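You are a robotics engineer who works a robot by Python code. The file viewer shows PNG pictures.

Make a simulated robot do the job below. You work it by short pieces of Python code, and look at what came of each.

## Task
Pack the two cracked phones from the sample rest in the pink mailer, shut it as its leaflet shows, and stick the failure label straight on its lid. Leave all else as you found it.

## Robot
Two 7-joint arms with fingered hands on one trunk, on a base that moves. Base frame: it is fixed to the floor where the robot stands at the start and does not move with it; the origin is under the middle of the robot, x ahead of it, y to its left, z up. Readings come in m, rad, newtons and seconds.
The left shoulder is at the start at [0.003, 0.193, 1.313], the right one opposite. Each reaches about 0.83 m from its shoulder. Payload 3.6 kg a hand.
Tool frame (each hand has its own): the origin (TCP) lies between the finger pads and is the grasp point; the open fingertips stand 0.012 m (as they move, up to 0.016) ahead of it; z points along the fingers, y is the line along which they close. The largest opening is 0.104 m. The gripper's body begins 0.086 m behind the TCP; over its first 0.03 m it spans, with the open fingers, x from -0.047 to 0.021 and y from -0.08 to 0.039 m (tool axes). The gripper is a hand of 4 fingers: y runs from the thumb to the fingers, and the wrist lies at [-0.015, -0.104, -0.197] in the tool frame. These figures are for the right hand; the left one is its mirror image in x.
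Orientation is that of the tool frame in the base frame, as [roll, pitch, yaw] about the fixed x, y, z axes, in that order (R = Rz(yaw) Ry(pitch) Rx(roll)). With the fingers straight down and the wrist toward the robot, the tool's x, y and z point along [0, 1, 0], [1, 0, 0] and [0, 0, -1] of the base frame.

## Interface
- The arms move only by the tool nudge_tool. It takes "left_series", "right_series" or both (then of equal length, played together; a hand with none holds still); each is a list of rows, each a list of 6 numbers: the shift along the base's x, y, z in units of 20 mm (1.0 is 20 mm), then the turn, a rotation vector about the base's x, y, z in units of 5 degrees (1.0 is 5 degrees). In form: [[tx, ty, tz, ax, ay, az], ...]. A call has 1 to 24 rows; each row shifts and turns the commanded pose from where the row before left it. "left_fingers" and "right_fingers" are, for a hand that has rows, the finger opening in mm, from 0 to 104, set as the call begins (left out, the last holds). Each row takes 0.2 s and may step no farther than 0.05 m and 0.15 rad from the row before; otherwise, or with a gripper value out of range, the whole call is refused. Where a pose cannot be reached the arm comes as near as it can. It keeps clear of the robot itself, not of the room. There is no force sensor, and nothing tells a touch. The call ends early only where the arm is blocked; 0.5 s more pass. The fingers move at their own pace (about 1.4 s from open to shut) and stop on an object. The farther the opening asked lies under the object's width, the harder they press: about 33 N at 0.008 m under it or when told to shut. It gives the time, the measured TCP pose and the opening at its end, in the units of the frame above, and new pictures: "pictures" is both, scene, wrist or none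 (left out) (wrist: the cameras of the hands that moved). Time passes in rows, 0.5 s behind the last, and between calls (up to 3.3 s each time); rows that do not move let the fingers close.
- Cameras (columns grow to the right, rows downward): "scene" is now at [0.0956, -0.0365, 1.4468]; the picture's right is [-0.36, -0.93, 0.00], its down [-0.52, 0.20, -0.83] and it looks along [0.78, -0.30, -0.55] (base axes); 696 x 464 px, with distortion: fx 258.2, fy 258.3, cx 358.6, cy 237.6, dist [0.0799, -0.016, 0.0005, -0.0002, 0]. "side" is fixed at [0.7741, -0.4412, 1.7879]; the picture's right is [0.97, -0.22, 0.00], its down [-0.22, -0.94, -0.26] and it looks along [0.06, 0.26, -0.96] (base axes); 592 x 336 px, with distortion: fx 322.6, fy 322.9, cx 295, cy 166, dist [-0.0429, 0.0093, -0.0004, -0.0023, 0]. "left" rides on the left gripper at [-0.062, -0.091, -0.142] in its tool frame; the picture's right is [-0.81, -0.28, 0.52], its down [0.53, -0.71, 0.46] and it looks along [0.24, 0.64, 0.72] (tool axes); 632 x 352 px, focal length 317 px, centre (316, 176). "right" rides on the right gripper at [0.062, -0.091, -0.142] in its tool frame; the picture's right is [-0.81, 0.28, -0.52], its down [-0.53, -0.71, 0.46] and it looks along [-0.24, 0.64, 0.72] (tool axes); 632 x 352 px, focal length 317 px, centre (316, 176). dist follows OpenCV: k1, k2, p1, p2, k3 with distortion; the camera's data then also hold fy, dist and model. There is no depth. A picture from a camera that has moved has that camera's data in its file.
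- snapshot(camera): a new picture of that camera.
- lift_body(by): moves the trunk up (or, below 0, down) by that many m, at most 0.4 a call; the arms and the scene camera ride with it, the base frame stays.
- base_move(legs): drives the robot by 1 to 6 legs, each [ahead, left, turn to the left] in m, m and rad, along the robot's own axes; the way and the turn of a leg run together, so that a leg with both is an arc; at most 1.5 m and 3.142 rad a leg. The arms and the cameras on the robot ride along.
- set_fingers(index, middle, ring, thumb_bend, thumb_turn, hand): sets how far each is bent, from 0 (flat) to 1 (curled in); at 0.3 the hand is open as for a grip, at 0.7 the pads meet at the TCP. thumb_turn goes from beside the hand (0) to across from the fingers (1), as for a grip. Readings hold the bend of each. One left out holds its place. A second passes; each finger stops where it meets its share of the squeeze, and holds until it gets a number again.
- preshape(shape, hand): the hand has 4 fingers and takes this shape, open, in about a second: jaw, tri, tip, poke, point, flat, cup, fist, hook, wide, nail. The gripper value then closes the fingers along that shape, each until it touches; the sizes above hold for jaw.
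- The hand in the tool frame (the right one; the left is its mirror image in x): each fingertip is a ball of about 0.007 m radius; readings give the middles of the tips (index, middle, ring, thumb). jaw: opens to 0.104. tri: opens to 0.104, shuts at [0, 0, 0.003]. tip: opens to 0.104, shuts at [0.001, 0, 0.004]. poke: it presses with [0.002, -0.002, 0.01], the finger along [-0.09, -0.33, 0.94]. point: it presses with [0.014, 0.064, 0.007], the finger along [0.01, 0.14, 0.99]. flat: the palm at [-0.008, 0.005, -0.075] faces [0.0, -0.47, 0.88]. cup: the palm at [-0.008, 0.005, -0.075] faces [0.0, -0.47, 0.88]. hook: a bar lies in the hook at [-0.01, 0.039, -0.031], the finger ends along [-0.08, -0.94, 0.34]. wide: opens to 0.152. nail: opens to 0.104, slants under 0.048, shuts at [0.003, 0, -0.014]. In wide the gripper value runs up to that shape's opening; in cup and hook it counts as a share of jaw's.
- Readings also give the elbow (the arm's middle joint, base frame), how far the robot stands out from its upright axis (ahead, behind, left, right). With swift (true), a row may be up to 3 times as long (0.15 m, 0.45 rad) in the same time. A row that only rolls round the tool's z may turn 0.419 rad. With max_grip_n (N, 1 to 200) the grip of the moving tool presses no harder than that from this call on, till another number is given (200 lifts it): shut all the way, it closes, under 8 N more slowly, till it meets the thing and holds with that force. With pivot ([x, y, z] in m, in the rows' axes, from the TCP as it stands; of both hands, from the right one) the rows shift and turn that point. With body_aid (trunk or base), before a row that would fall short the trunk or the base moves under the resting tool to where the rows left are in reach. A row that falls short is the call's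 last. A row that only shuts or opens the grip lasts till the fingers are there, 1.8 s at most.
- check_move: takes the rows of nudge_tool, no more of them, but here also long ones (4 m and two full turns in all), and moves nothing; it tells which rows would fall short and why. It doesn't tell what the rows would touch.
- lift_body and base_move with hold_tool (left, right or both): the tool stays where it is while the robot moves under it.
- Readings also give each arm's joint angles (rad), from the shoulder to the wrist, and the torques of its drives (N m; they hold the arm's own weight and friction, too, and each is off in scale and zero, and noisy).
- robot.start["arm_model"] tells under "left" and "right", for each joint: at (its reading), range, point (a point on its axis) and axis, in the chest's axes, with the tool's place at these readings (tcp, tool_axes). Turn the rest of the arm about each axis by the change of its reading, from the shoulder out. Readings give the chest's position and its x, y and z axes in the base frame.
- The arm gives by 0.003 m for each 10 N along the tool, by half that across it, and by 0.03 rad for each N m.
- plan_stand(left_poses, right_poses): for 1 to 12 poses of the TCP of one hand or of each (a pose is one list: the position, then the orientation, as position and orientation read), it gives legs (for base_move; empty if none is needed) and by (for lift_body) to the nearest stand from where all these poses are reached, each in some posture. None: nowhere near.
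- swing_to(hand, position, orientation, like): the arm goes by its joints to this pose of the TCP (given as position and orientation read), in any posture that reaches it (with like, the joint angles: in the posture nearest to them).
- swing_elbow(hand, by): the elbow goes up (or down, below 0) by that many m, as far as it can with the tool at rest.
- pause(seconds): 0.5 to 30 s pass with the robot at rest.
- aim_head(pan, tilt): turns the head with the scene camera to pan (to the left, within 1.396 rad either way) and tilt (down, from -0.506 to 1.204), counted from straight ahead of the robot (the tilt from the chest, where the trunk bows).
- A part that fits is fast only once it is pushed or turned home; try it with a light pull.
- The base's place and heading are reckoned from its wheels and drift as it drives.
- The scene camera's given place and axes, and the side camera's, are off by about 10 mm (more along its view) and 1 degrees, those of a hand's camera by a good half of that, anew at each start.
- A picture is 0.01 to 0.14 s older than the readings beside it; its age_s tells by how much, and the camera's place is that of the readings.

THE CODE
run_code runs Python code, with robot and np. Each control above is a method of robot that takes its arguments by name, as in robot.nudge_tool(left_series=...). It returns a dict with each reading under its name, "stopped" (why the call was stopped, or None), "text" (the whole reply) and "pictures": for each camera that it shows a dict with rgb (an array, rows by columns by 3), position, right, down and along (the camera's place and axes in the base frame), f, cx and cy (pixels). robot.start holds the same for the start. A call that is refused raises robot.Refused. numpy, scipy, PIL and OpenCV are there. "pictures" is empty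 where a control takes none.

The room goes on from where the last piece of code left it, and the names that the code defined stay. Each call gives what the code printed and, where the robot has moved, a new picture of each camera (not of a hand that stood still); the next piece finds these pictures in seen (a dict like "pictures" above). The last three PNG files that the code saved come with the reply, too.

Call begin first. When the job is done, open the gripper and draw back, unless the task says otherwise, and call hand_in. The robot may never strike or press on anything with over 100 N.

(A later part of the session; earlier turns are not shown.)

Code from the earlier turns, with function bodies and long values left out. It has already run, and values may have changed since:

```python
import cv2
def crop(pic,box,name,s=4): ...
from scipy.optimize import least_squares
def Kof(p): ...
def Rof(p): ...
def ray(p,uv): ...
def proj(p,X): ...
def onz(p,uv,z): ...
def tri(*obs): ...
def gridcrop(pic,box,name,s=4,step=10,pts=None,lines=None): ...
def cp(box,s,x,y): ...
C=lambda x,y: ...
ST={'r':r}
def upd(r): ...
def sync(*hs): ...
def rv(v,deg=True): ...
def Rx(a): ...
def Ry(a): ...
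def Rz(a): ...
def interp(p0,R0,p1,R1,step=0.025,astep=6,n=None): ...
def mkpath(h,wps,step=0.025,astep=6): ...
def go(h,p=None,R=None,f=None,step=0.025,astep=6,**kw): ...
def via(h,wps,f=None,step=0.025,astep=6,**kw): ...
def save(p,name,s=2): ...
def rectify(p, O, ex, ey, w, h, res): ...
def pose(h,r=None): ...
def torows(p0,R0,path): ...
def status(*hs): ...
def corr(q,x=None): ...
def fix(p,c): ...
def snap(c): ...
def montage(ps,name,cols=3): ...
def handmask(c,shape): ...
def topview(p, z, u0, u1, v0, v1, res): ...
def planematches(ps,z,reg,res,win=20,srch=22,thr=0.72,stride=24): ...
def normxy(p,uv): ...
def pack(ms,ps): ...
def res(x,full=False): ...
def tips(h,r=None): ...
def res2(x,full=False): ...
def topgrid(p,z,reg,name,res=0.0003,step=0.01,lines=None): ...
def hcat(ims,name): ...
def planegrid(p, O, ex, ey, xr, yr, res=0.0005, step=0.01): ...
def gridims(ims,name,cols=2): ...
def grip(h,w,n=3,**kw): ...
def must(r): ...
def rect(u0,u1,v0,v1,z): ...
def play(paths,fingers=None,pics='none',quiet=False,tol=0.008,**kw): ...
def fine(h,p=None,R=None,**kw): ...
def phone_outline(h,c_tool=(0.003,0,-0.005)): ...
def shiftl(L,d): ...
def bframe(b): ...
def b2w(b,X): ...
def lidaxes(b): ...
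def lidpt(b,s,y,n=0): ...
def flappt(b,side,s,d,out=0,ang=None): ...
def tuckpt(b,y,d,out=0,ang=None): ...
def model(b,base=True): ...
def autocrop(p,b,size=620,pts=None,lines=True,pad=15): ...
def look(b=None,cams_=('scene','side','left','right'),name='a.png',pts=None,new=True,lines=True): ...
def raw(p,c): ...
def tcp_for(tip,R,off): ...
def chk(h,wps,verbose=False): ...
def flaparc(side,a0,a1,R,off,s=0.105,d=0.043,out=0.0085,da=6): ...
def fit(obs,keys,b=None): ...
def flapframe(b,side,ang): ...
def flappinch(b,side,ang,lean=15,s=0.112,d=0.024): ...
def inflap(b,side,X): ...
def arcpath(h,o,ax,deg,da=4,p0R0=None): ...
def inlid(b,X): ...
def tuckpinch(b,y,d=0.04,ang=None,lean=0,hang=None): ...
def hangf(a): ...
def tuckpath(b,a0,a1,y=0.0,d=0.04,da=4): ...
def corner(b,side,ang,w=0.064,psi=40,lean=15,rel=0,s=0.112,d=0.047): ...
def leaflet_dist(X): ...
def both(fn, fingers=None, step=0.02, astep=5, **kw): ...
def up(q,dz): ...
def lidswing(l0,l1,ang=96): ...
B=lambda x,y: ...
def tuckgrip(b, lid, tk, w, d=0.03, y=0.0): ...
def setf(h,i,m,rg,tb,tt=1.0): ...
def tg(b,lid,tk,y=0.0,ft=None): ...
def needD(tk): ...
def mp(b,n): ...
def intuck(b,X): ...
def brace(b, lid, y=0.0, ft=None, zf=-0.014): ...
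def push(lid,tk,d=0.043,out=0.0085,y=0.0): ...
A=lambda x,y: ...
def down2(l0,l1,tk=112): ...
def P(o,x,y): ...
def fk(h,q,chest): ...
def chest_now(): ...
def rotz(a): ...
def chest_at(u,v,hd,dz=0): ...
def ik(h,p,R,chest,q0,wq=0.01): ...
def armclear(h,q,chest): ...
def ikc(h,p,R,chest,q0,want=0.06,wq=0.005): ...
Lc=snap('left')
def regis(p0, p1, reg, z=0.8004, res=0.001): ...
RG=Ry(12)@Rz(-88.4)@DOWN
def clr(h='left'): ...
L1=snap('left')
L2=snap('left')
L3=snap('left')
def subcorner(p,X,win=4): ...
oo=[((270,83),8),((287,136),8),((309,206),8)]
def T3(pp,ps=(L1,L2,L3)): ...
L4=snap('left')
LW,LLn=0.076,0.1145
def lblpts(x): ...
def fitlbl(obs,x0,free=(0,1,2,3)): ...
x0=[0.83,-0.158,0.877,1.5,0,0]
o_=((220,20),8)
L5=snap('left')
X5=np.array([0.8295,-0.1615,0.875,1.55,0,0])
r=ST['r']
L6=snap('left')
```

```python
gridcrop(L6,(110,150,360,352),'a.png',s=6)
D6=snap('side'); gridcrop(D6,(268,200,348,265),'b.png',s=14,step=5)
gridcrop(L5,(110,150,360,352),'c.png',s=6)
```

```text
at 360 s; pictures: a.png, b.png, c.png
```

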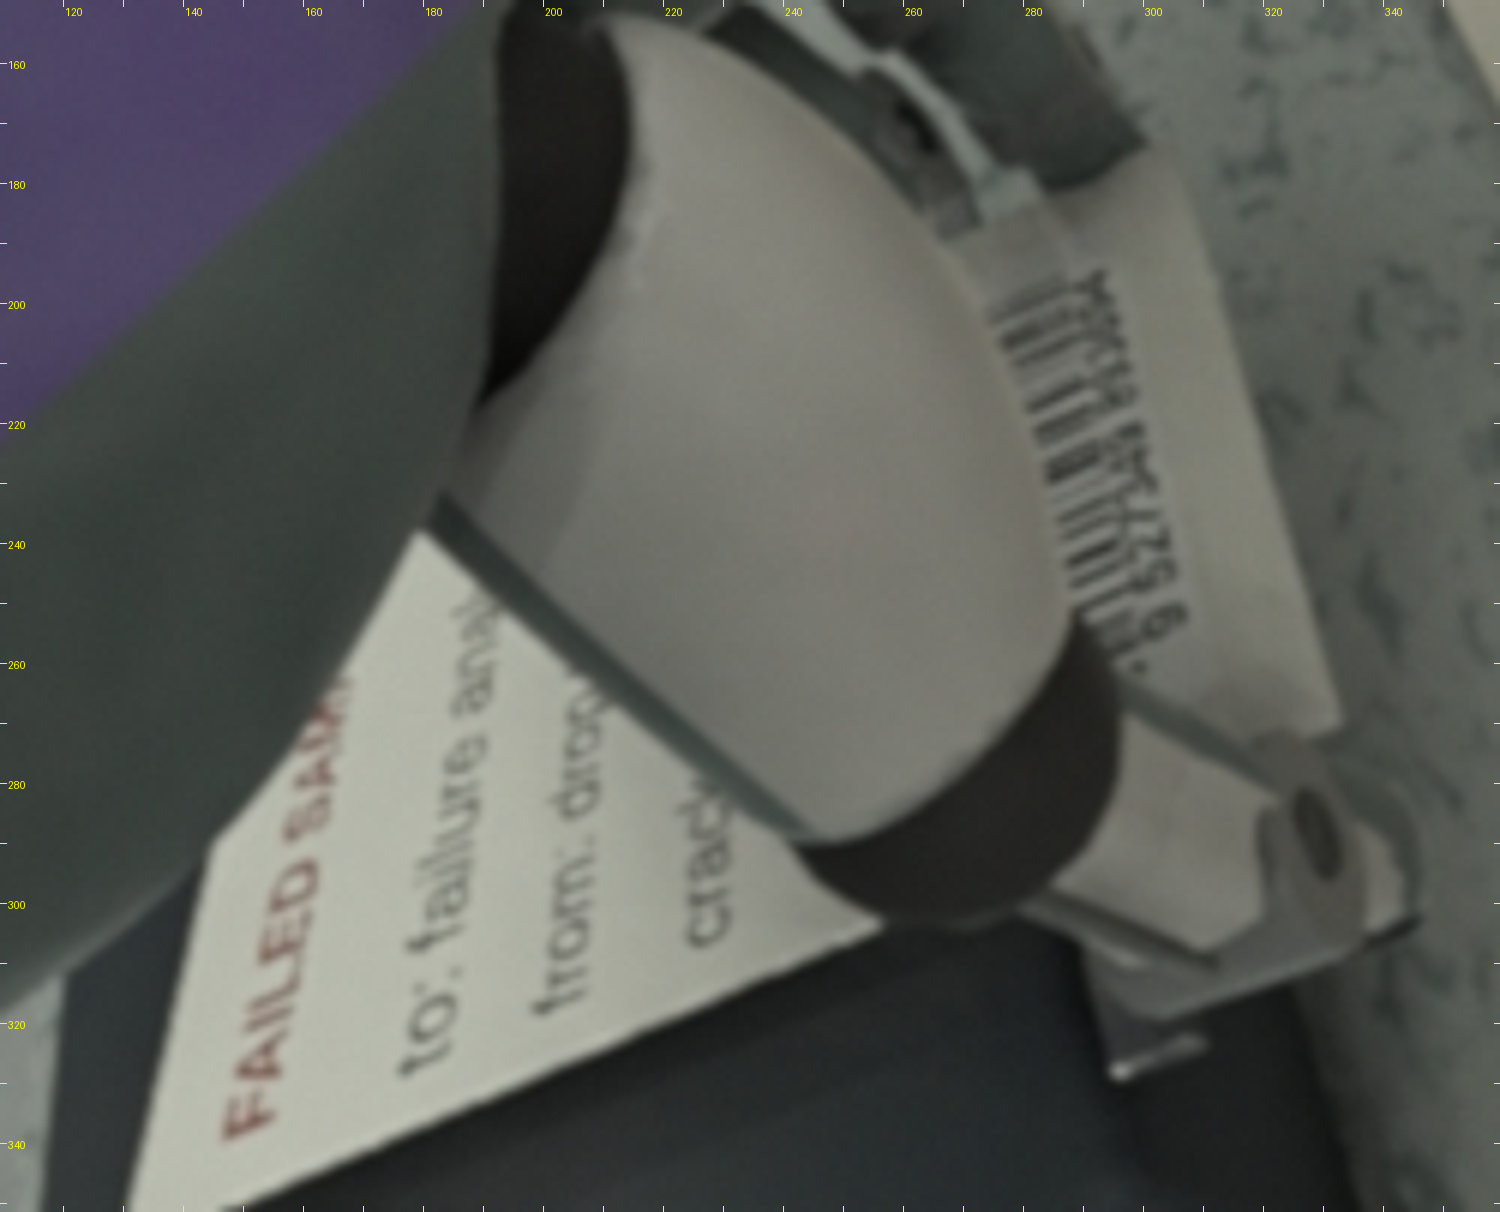

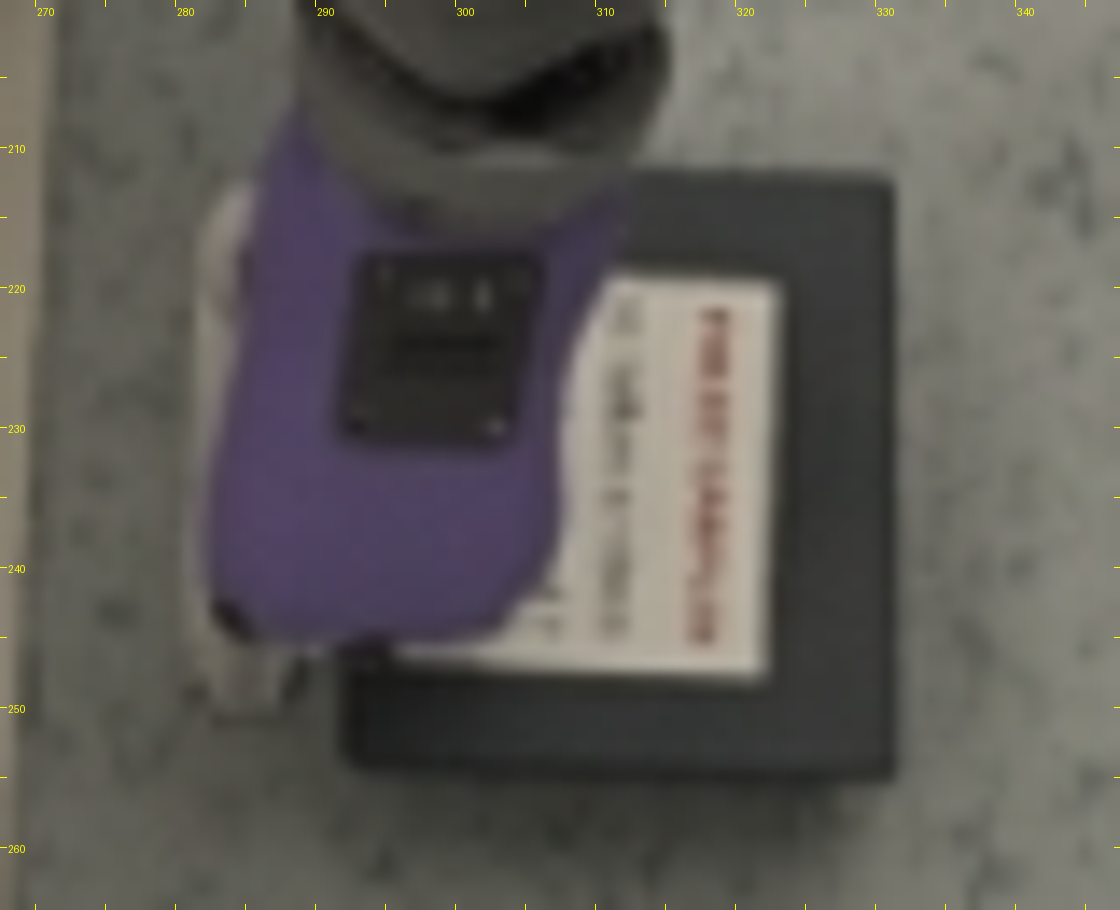

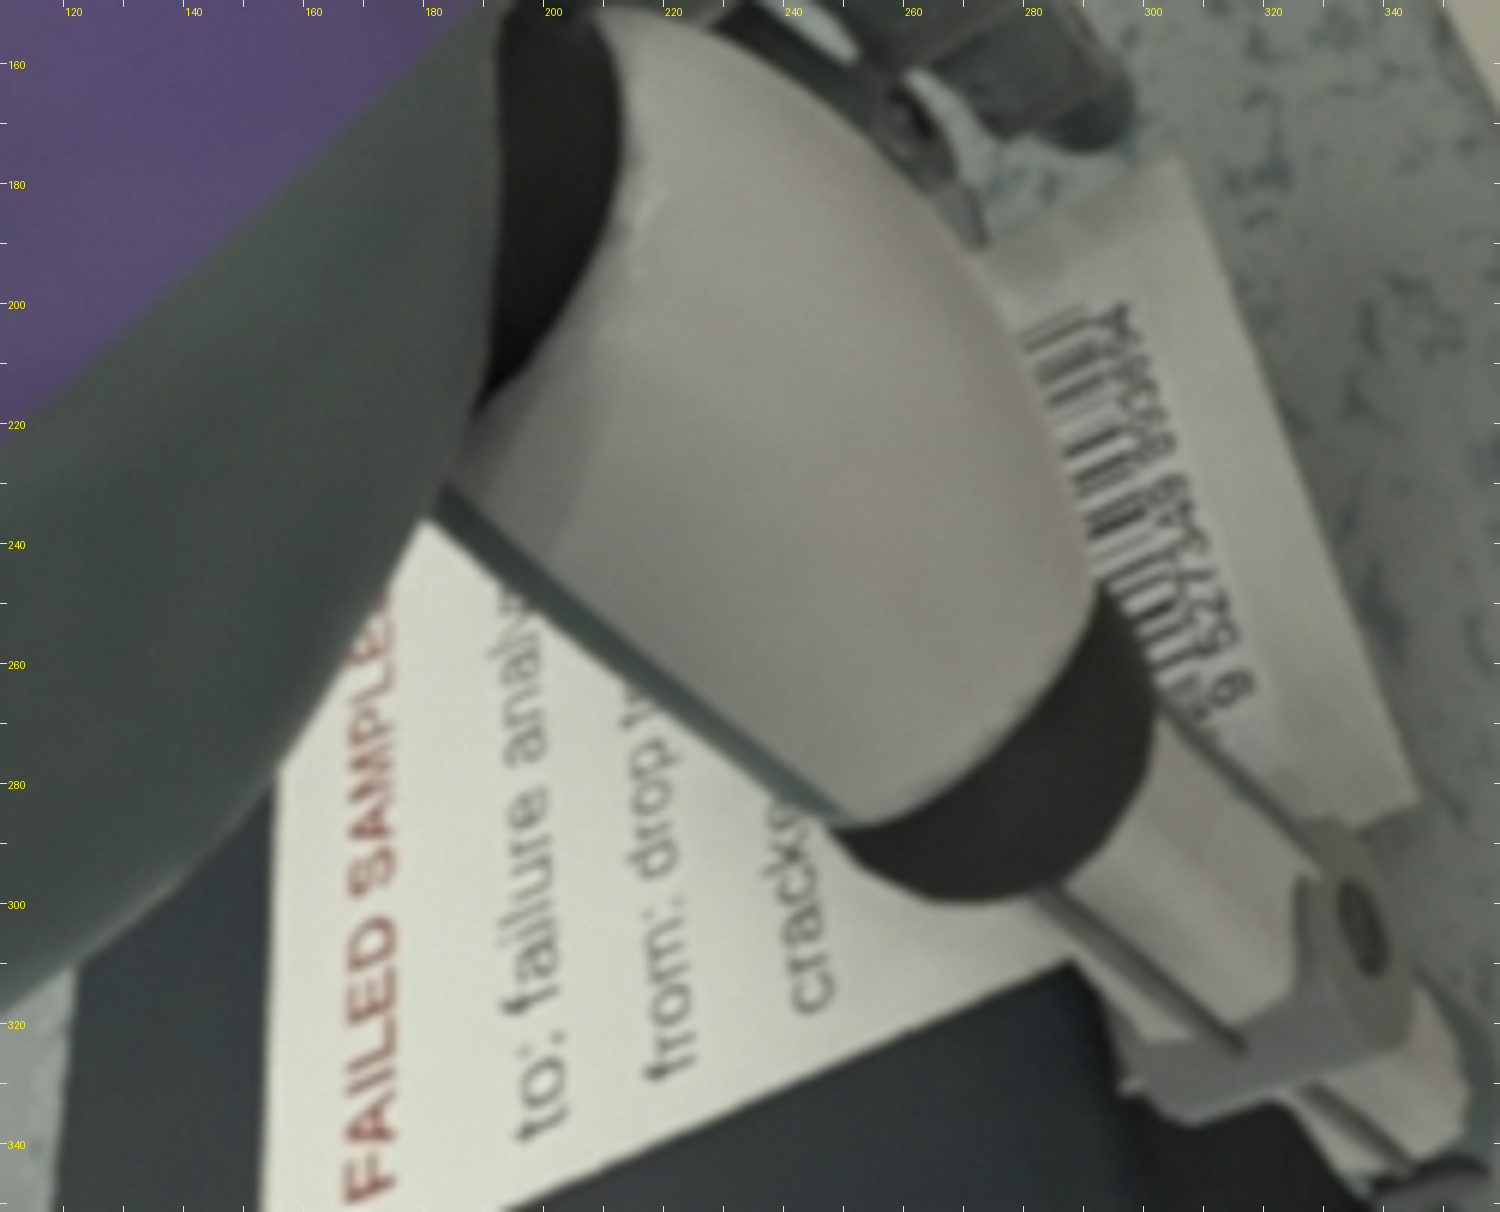

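```python
oc_=((110,150),6)
X5,_=fitlbl([(L5,'FL',cp(*oc_,1420,800)),(L5,'FR',cp(*oc_,1175,157))],X5); print(X5)
def lframe(x): return np.array(x[:3]),Rz(x[3])@Ry(x[4])@Rx(x[5])
def onlbl(p,uv,x):
    o,Rr=lframe(x); d=ray(p,uv); d=d[1] if isinstance(d,tuple) else d
    t=((o-p['position'])@Rr[:,2])/(d@Rr[:,2]); return Rr.T@(p['position']+t*d-o)
m5=dict(FL=(1420,800),FR=(1175,157),c=(812,990),t=(540,1130),f=(670,1068),n9=(1232,688),F=(370,1195),n4=(1108,318))
m6=dict(FL=(1345,725),c=(707,925),t=(425,1068),f=(560,1003),n9=(1163,620),F=(250,1130),n4=(1090,282))
MK={k:onlbl(L5,cp(*oc_,*v),X5) for k,v in m5.items()}
MK['BL']=np.array([LLn,LW/2,0]); MK['BR']=np.array([LLn,-LW/2,0])
print(MK)
def fitm(obs,x0,free=range(6)):
    x0=np.array(x0,float); free=list(free)
    def f(y):
        x=x0.copy(); x[free]=y; o,Rr=lframe(x)
        return np.concatenate([np.ravel(proj(p,np.array([o+Rr@MK[k]])))-np.array(uv) for p,k,uv in obs])
    s=least_squares(f,x0[free],x_scale=np.array([.001,.001,.001,.5,.5,.5])[free]); x=x0.copy(); x[free]=s.x
    return x,np.round(s.fun,1)
X6,e=fitm([(L6,k,cp(*oc_,*v)) for k,v in m6.items()],X5); print(X6,e); print(lblpts(X6)); print(tips('left')[[0,3]])
print(ST['r']['text'])
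```

```text
[ 0.8301 -0.1611  0.8743  1.9473  0.      0.    ]
{'FL': array([0.   , 0.038, 0.   ]), 'FR': array([ 0.   , -0.038,  0.   ]), 'c': array([0.0571, 0.0309, 0.    ]), 't': array([0.085 , 0.0322, 0.    ]), 'f': array([0.0717, 0.032 , 0.    ]), 'n9': array([0.0124, 0.0216, 0.    ]), 'F': array([0.1027, 0.0311, 0.    ]), 'n4': array([ 0.0127, -0.0221,  0.    ]), 'BL': array([0.1145, 0.038 , 0.    ]), 'BR': array([ 0.1145, -0.038 ,  0.    ])}
[ 0.832  -0.1621  0.8843  0.5417  1.3432 10.547 ] [-0.3 -0.1  0.3 -0.  -0.3 -0.3 -0.2  0.1  0.4  0.1  0.2  0.2 -0.1 -0.1]
{'FL': array([ 0.8319, -0.1247,  0.8913]), 'FR': array([ 0.8322, -0.1994,  0.8773]), 'BL': array([ 0.9463, -0.1236,  0.8886]), 'BR': array([ 0.9467, -0.1983,  0.8747])}
[[ 0.8426 -0.2024  0.8701]
 [ 0.8402 -0.1223  0.8723]]
t: 359.6
left_position: [0.7715, -0.3728, 0.8747]
left_orientation: [-3.133, 0.207, -0.231]
left_grip_width: 0.0658
left_shape: tip
left_bend: [0.43, 0.95, 0.97, 0.46, 1.0]
left_fingertips: [[0.0006, 0.042, 0.0042], [0.0096, -0.0029, -0.0505], [0.0251, -0.0057, -0.0594], [0.0002, -0.0381, 0.0027]]
left_joint angles: [1.824, 0.747, -2.004, 1.304, 2.215, -0.525, -0.555]
left_joint torques: [17.16, -0.39, 7.01, 0.14, 0.31, 0.44, -0.01]
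left_elbow: [0.8294, -0.033, 1.2046]
right_position: [0.3395, -0.3237, 0.9112]
right_orientation: [2.364, -0.001, 0.734]
right_grip_width: 0.0
right_shape: poke
right_bend: [0.71, 0.93, 0.95, 1.0, 1.0]
right_fingertips: [[0.002, 0.0007, 0.0038], [-0.0093, -0.0033, -0.0469], [-0.0251, -0.007, -0.0556], [0.0065, -0.0044, -0.0401]]
right_joint angles: [-0.051, 1.244, -0.915, 2.398, -1.414, -1.042, 1.983]
right_joint torques: [0.96, 7.71, 1.39, 5.12, -0.76, -0.36, -0.1]
right_elbow: [-0.0602, -0.2252, 1.1236]
left joints allow a turn about the tool's z of: [0.873, -0.175]
trunk travel left (down, up): [-0.469, 0.067]
robot x, y, heading: [0.3512, 0.0321, -1.05]
stands out: [0.628, 0.26, 0.459, 0.551]
chest position: [0.3624, 0.0036, 1.2492]
chest axes: [[0.4665, -0.8112, -0.3527], [0.8669, 0.4985, 0.0], [0.1758, -0.3057, 0.9358]]
head pan, tilt: [0.599, 0.752]
at 360 s; pictures: none, as the robot has not moved
```

```python
must(via('left',[(np.array([0.841,-0.1605,0.887]),RG)],step=0.003))
r=ST['r']; print(r['left_bend'],r['left_grip_width'])
L7=snap('left'); gridcrop(L7,(110,150,360,352),'a.png',s=6)
D7=snap('side'); gridcrop(D7,(268,200,348,265),'b.png',s=10,step=5)
```

```text
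left p [ 0.8409 -0.1608  0.8868] err mm [-0.1 -0.3 -0.2] deg [ 0.2 -0.2  0.1] w 0.0638 elb [0.808 0.184 1.214] q [ 1.86  0.75 -2.03  1.32  2.23 -0.53 -0.55]
[0.43, 0.94, 0.96, 0.46, 1.0] 0.0638
at 361 s; pictures: scene, left, side, a.png, b.png
```

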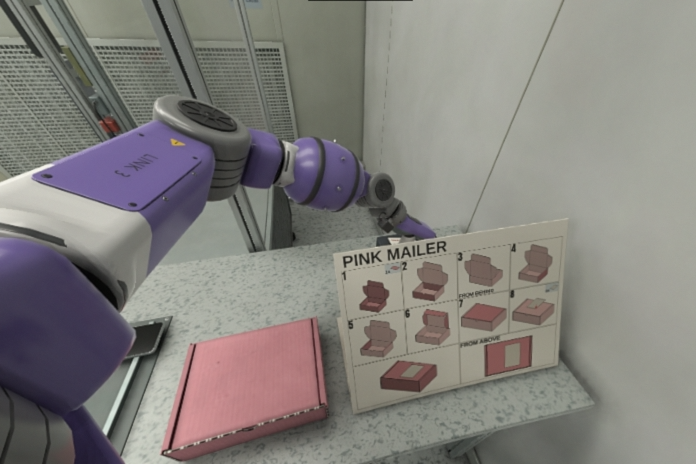

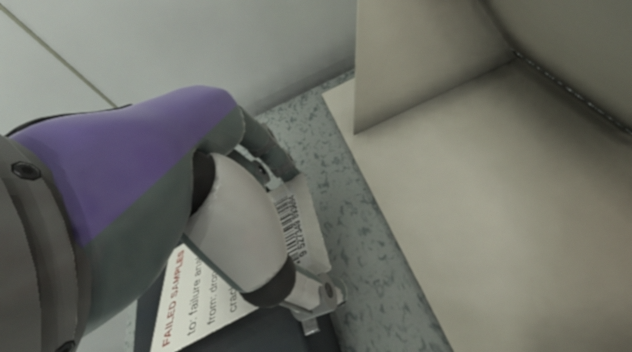

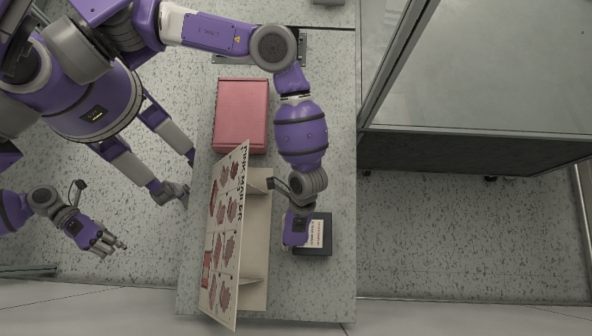

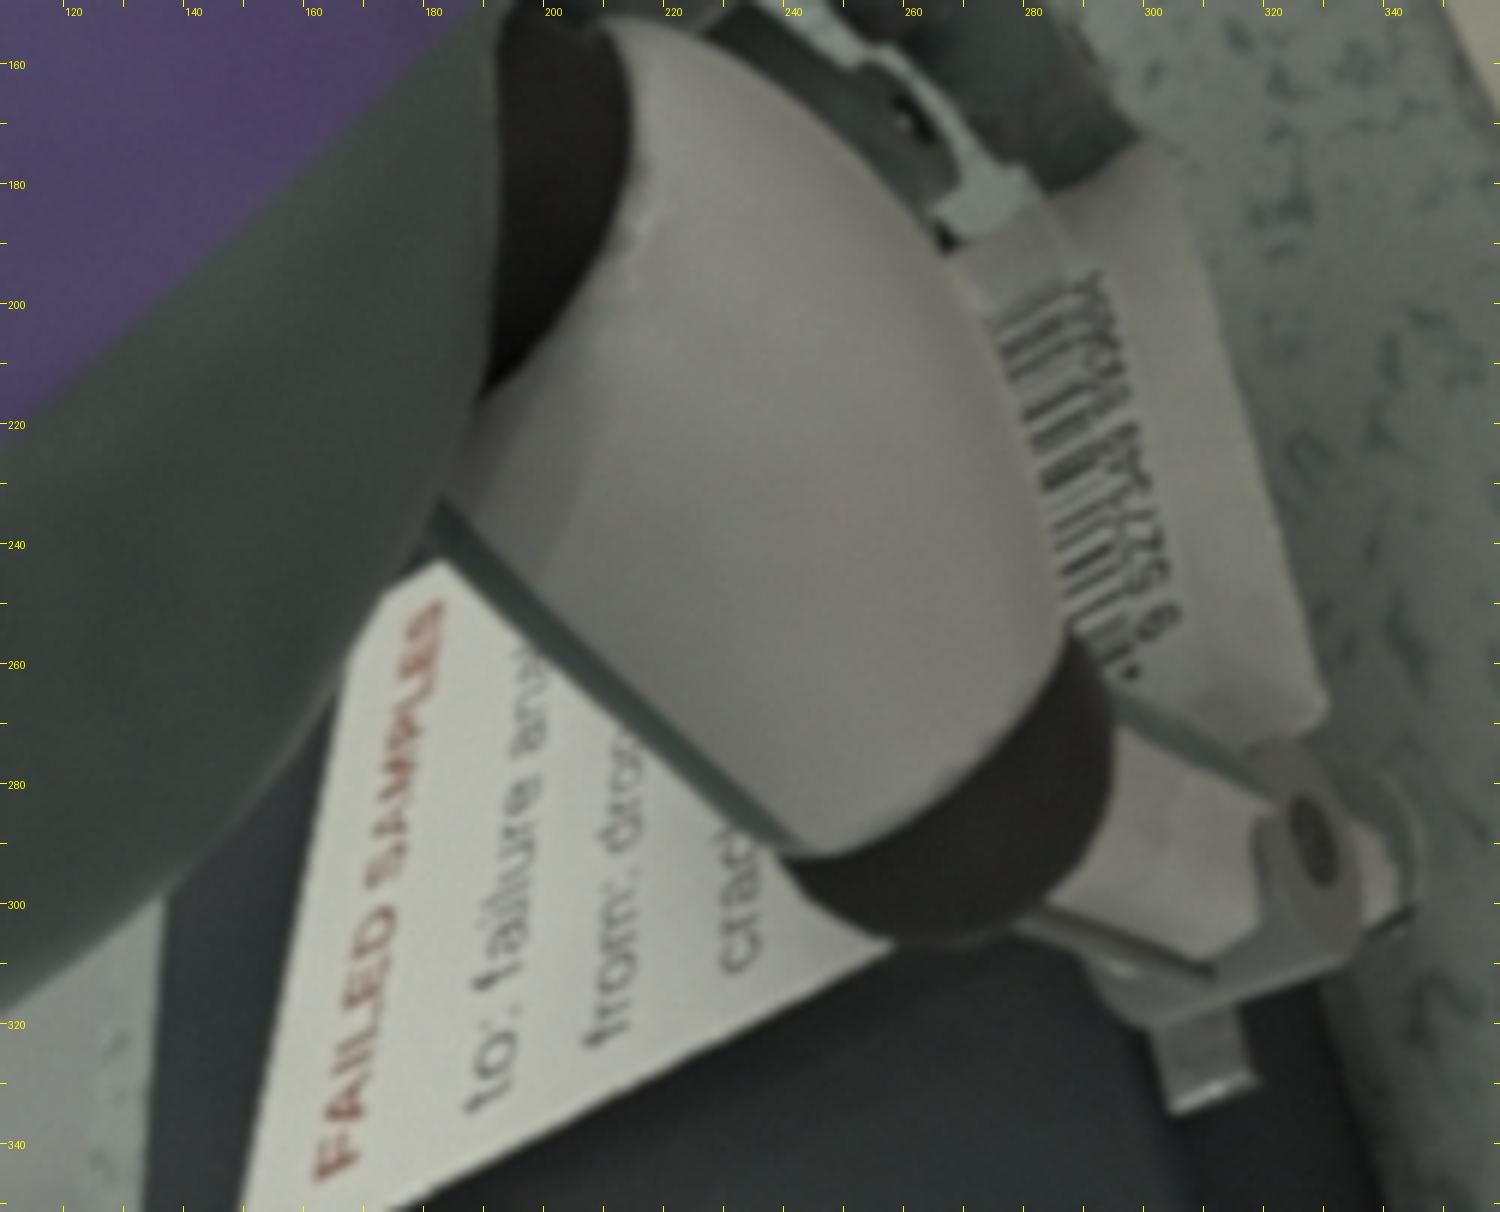

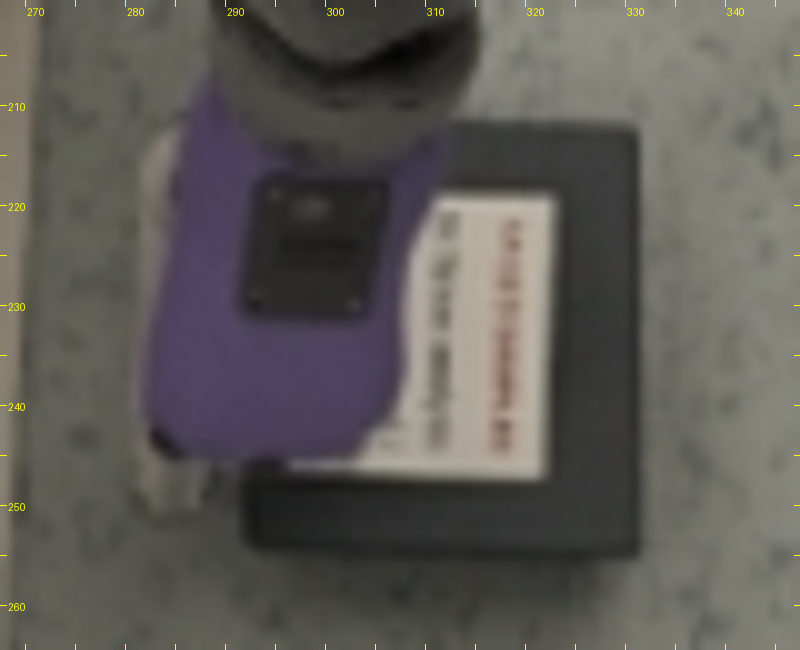

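```python
must(via('left',[(np.array([0.841,-0.1605,0.877]),RG)],step=0.003))
grip('left',55,6,max_grip_n=4)
r=ST['r']; print(r['left_bend'],r['left_grip_width'],r['left_fingertips'])
L8=snap('left'); gridcrop(L8,(110,150,360,352),'a.png',s=6)
D7=snap('side'); gridcrop(D7,(268,200,348,265),'b.png',s=10,step=5)
```

```text
left p [ 0.842  -0.1604  0.8767] err mm [ 1.   0.1 -0.3] deg [ 0.2 -0.1  0.1] w 0.0638 elb [0.809 0.182 1.206] q [ 1.83  0.74 -2.02  1.3   2.23 -0.52 -0.56]
[0.44, 0.98, 0.99, 0.47, 1.0] 0.0633 [[-0.0003, 0.0401, 0.0045], [0.009, -0.0029, -0.0532], [0.0259, -0.0063, -0.0626], [0.0003, -0.0372, 0.0028]]
at 364 s; pictures: scene, left, side, a.png, b.png
```

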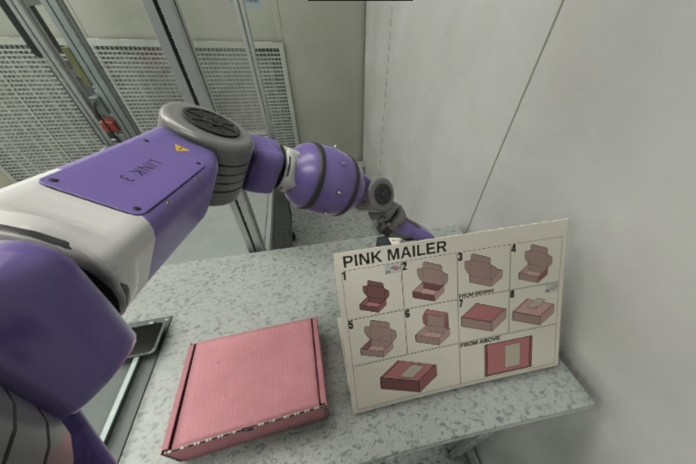

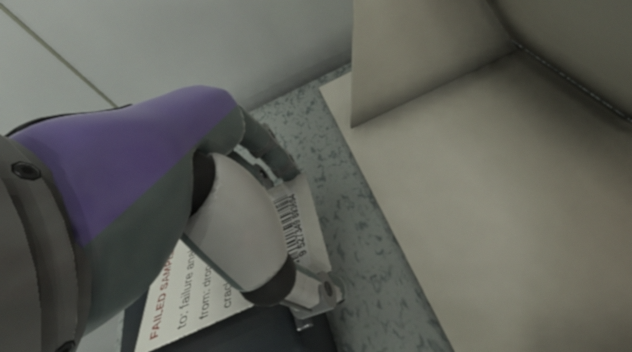

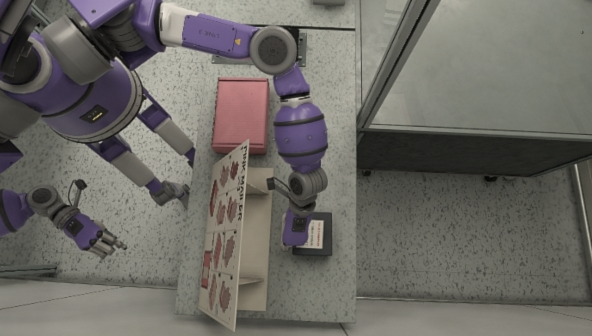

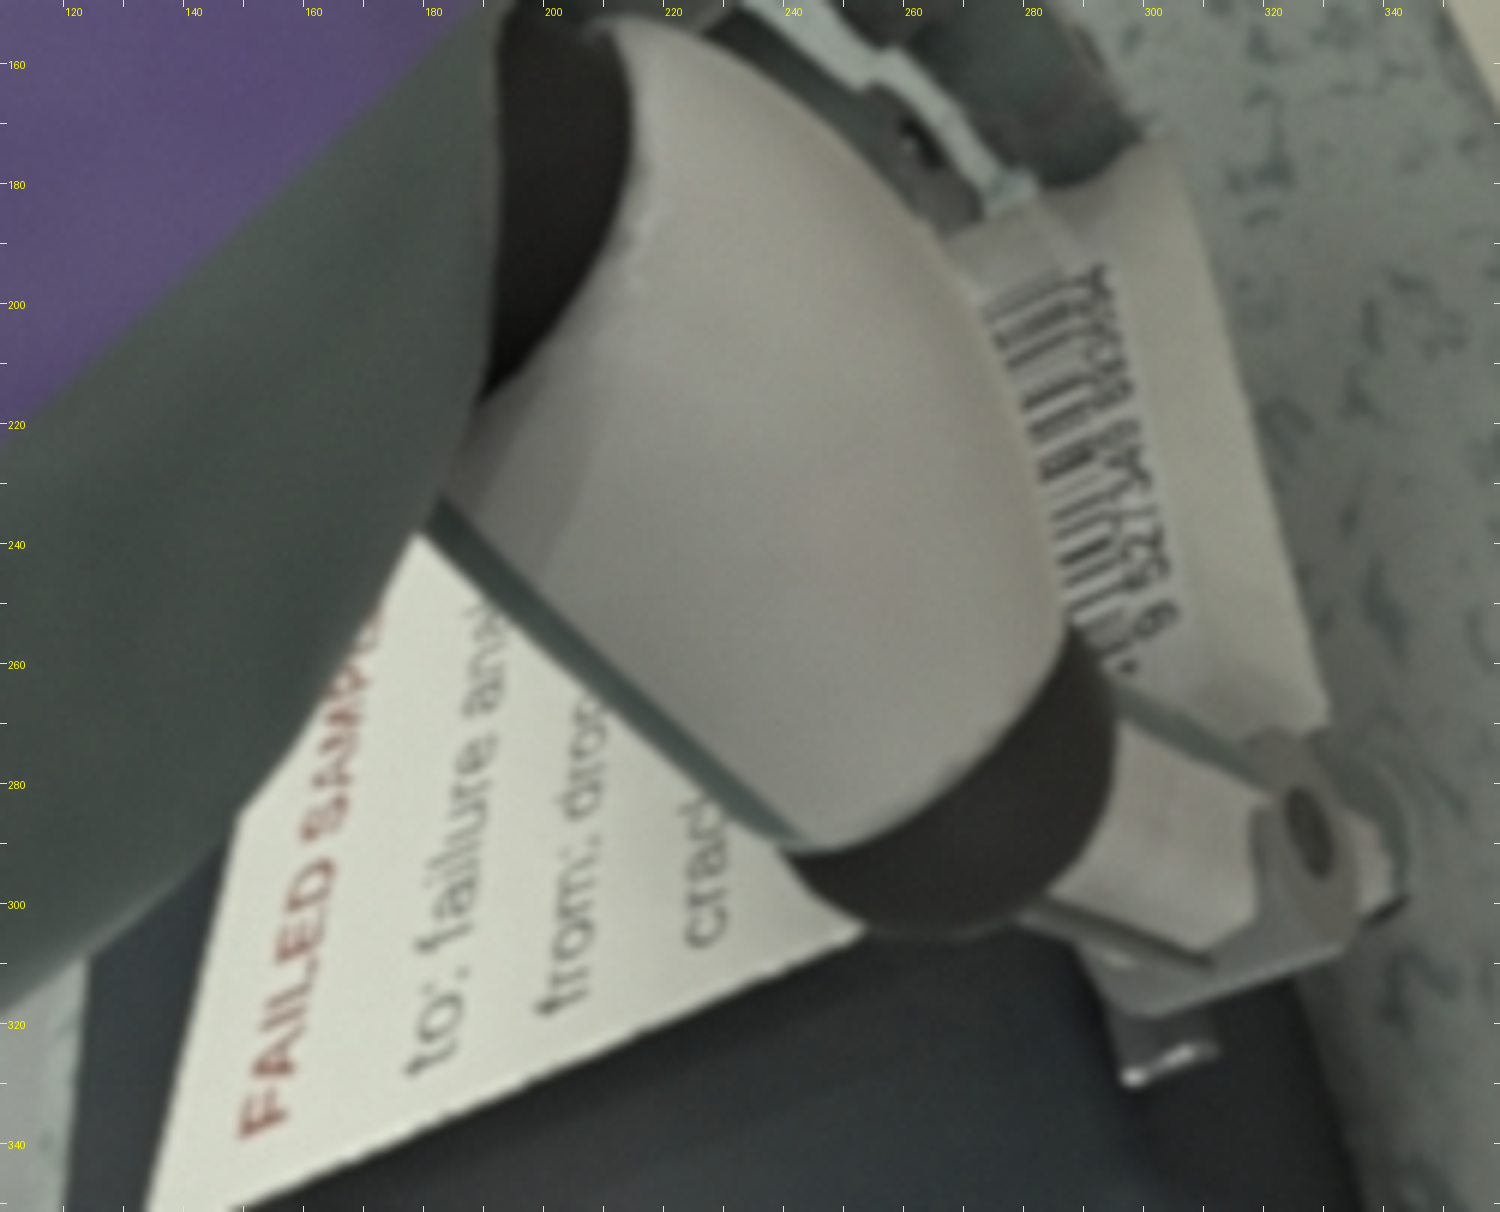

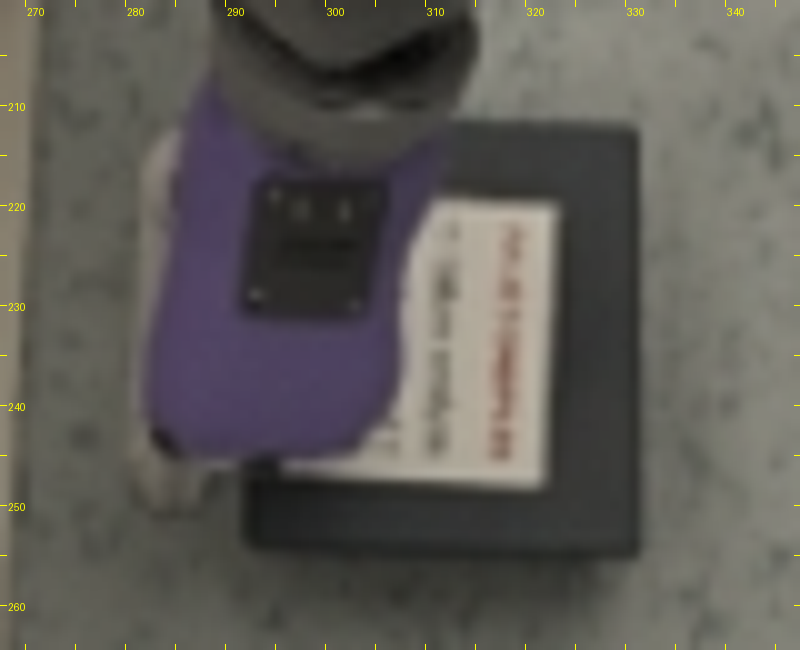

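```python
must(via('left',[(np.array([0.841,-0.1605,0.892]),RG)],step=0.003))
r=ST['r']; print(r['left_bend'],r['left_grip_width'])
L9=snap('left'); gridcrop(L9,(110,150,360,352),'a.png',s=6)
```

```text
left p [ 0.8413 -0.1612  0.8915] err mm [ 0.3 -0.7 -0.5] deg [ 0.2 -0.1  0.2] w 0.0629 elb [0.811 0.186 1.216] q [ 1.87  0.76 -2.03  1.33  2.22 -0.54 -0.53]
[0.44, 0.98, 1.0, 0.47, 1.0] 0.0629
at 365 s; pictures: scene, left, side, a.png
```

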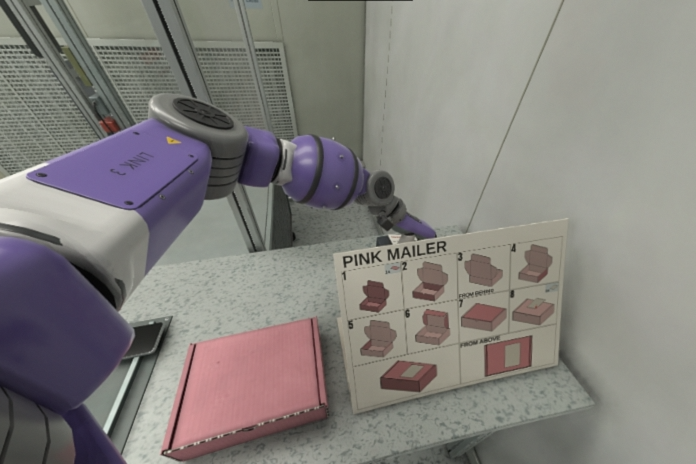

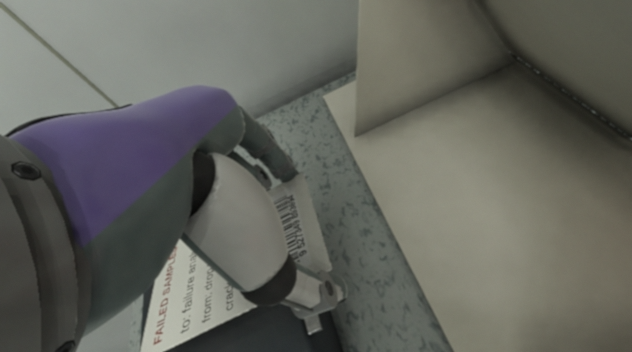

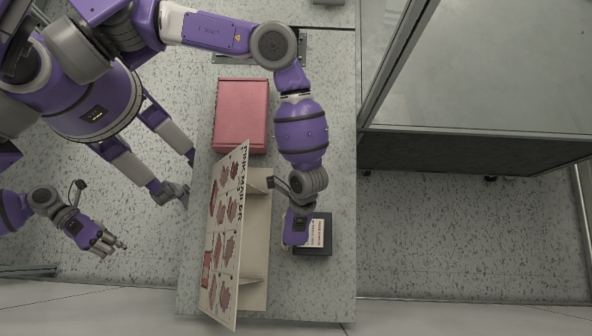

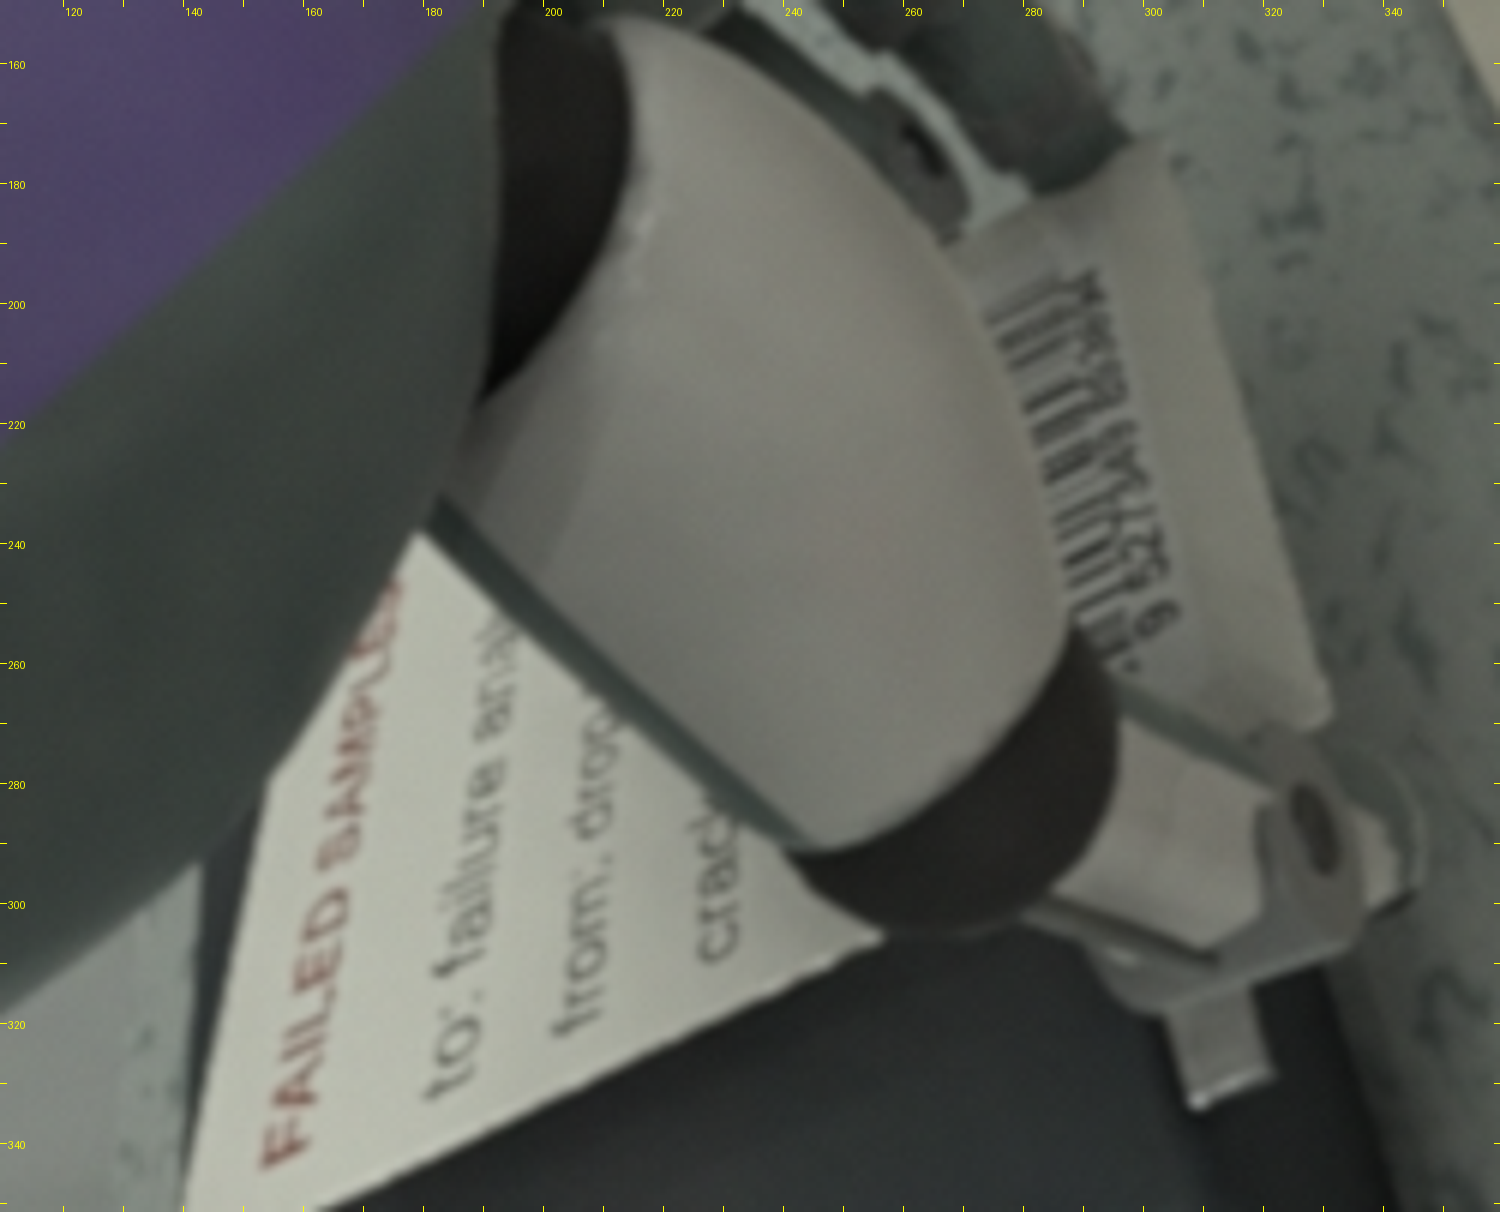

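```python
def marks(p,m): return [(p,k,cp(*oc_,*v)) for k,v in m.items()]
m8=dict(FL=(1332,722),c=(708,925),t=(433,1063),f=(565,1003),n9=(1157,620),F=(262,1128),n4=(1090,280))
m9=dict(FL=(1335,717),c=(718,943),t=(448,1088),f=(578,1023),n9=(1158,620),F=(284,1158),n4=(1078,283))
X8,e=fitm(marks(L8,m8),X6); print(X8,e)
X9,e=fitm(marks(L9,m9),X6); print(X9,e); print(lblpts(X9))
def track(p0,obs,p1,win=7,sr=14):
    g0=cv2.cvtColor(p0['rgb'],cv2.COLOR_RGB2GRAY).astype(np.float32); g1=cv2.cvtColor(p1['rgb'],cv2.COLOR_RGB2GRAY).astype(np.float32)
    out=[]
    for _,k,uv in obs:
        T_=cv2.getRectSubPix(g0,(2*win+1,2*win+1),(float(uv[0]),float(uv[1])))
        I_=cv2.getRectSubPix(g1,(2*(win+sr)+1,2*(win+sr)+1),(float(uv[0]),float(uv[1])))
        T4=cv2.resize(T_,None,fx=4,fy=4,interpolation=cv2.INTER_CUBIC); I4=cv2.resize(I_,None,fx=4,fy=4,interpolation=cv2.INTER_CUBIC)
        m=cv2.matchTemplate(I4,T4,cv2.TM_CCOEFF_NORMED); _,mx,_,loc=cv2.minMaxLoc(m)
        d=np.array(loc)/4-sr
        print(k,np.round(d,2),round(mx,2),end='; ')
        if mx>0.6: out.append((p1,k,np.array(uv)+d))
    print(); return out
O9=marks(L9,m9)
r=upd(robot.pause(seconds=3))
L10=snap('left'); O10=track(L9,O9,L10); X10,e=fitm(O10,X9); print(X10,e,r['left_grip_width']); print(lblpts(X10))
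gridcrop(L10,(110,150,360,352),'a.png',s=6)
```

```text
[ 0.8315 -0.162   0.8877  0.1535  2.7651 10.9469] [ 0.1  0.1  0.1 -0.2 -0.3  0.2 -0.5 -0.1  0.3 -0.1  0.5  0.  -0.2  0.1]
[ 0.8326 -0.1616  0.9028  1.7593  4.02   10.3943] [-0.1  0.2  0.3 -0.5 -0.   0.2 -0.3  0.   0.   0.   0.   0.1  0.  -0. ]
{'FL': array([ 0.8319, -0.1242,  0.9096]), 'FR': array([ 0.8333, -0.199 ,  0.8959]), 'BL': array([ 0.9461, -0.1207,  0.9016]), 'BR': array([ 0.9474, -0.1954,  0.8879])}
FL [-1.75  0.5 ] 0.99; c [-1.25 -1.75] 0.99; t [-1.25 -3.25] 0.98; f [-1.25 -2.5 ] 0.97; n9 [-0.75  0.25] 0.97; F [-1.   -3.75] 0.99; n4 [1.25 0.25] 0.94; 
[ 0.8326 -0.1616  0.902   0.557   3.9297 11.3231] [-0.   0.2  0.2 -0.6  0.   0.4 -0.3  0.  -0.  -0.1  0.1  0.   0.   0. ] 0.0658
{'FL': array([ 0.8327, -0.1243,  0.9094]), 'FR': array([ 0.8324, -0.1988,  0.8945]), 'BL': array([ 0.947 , -0.1232,  0.9016]), 'BR': array([ 0.9467, -0.1977,  0.8867])}
at 368 s; pictures: scene, side, a.png
```

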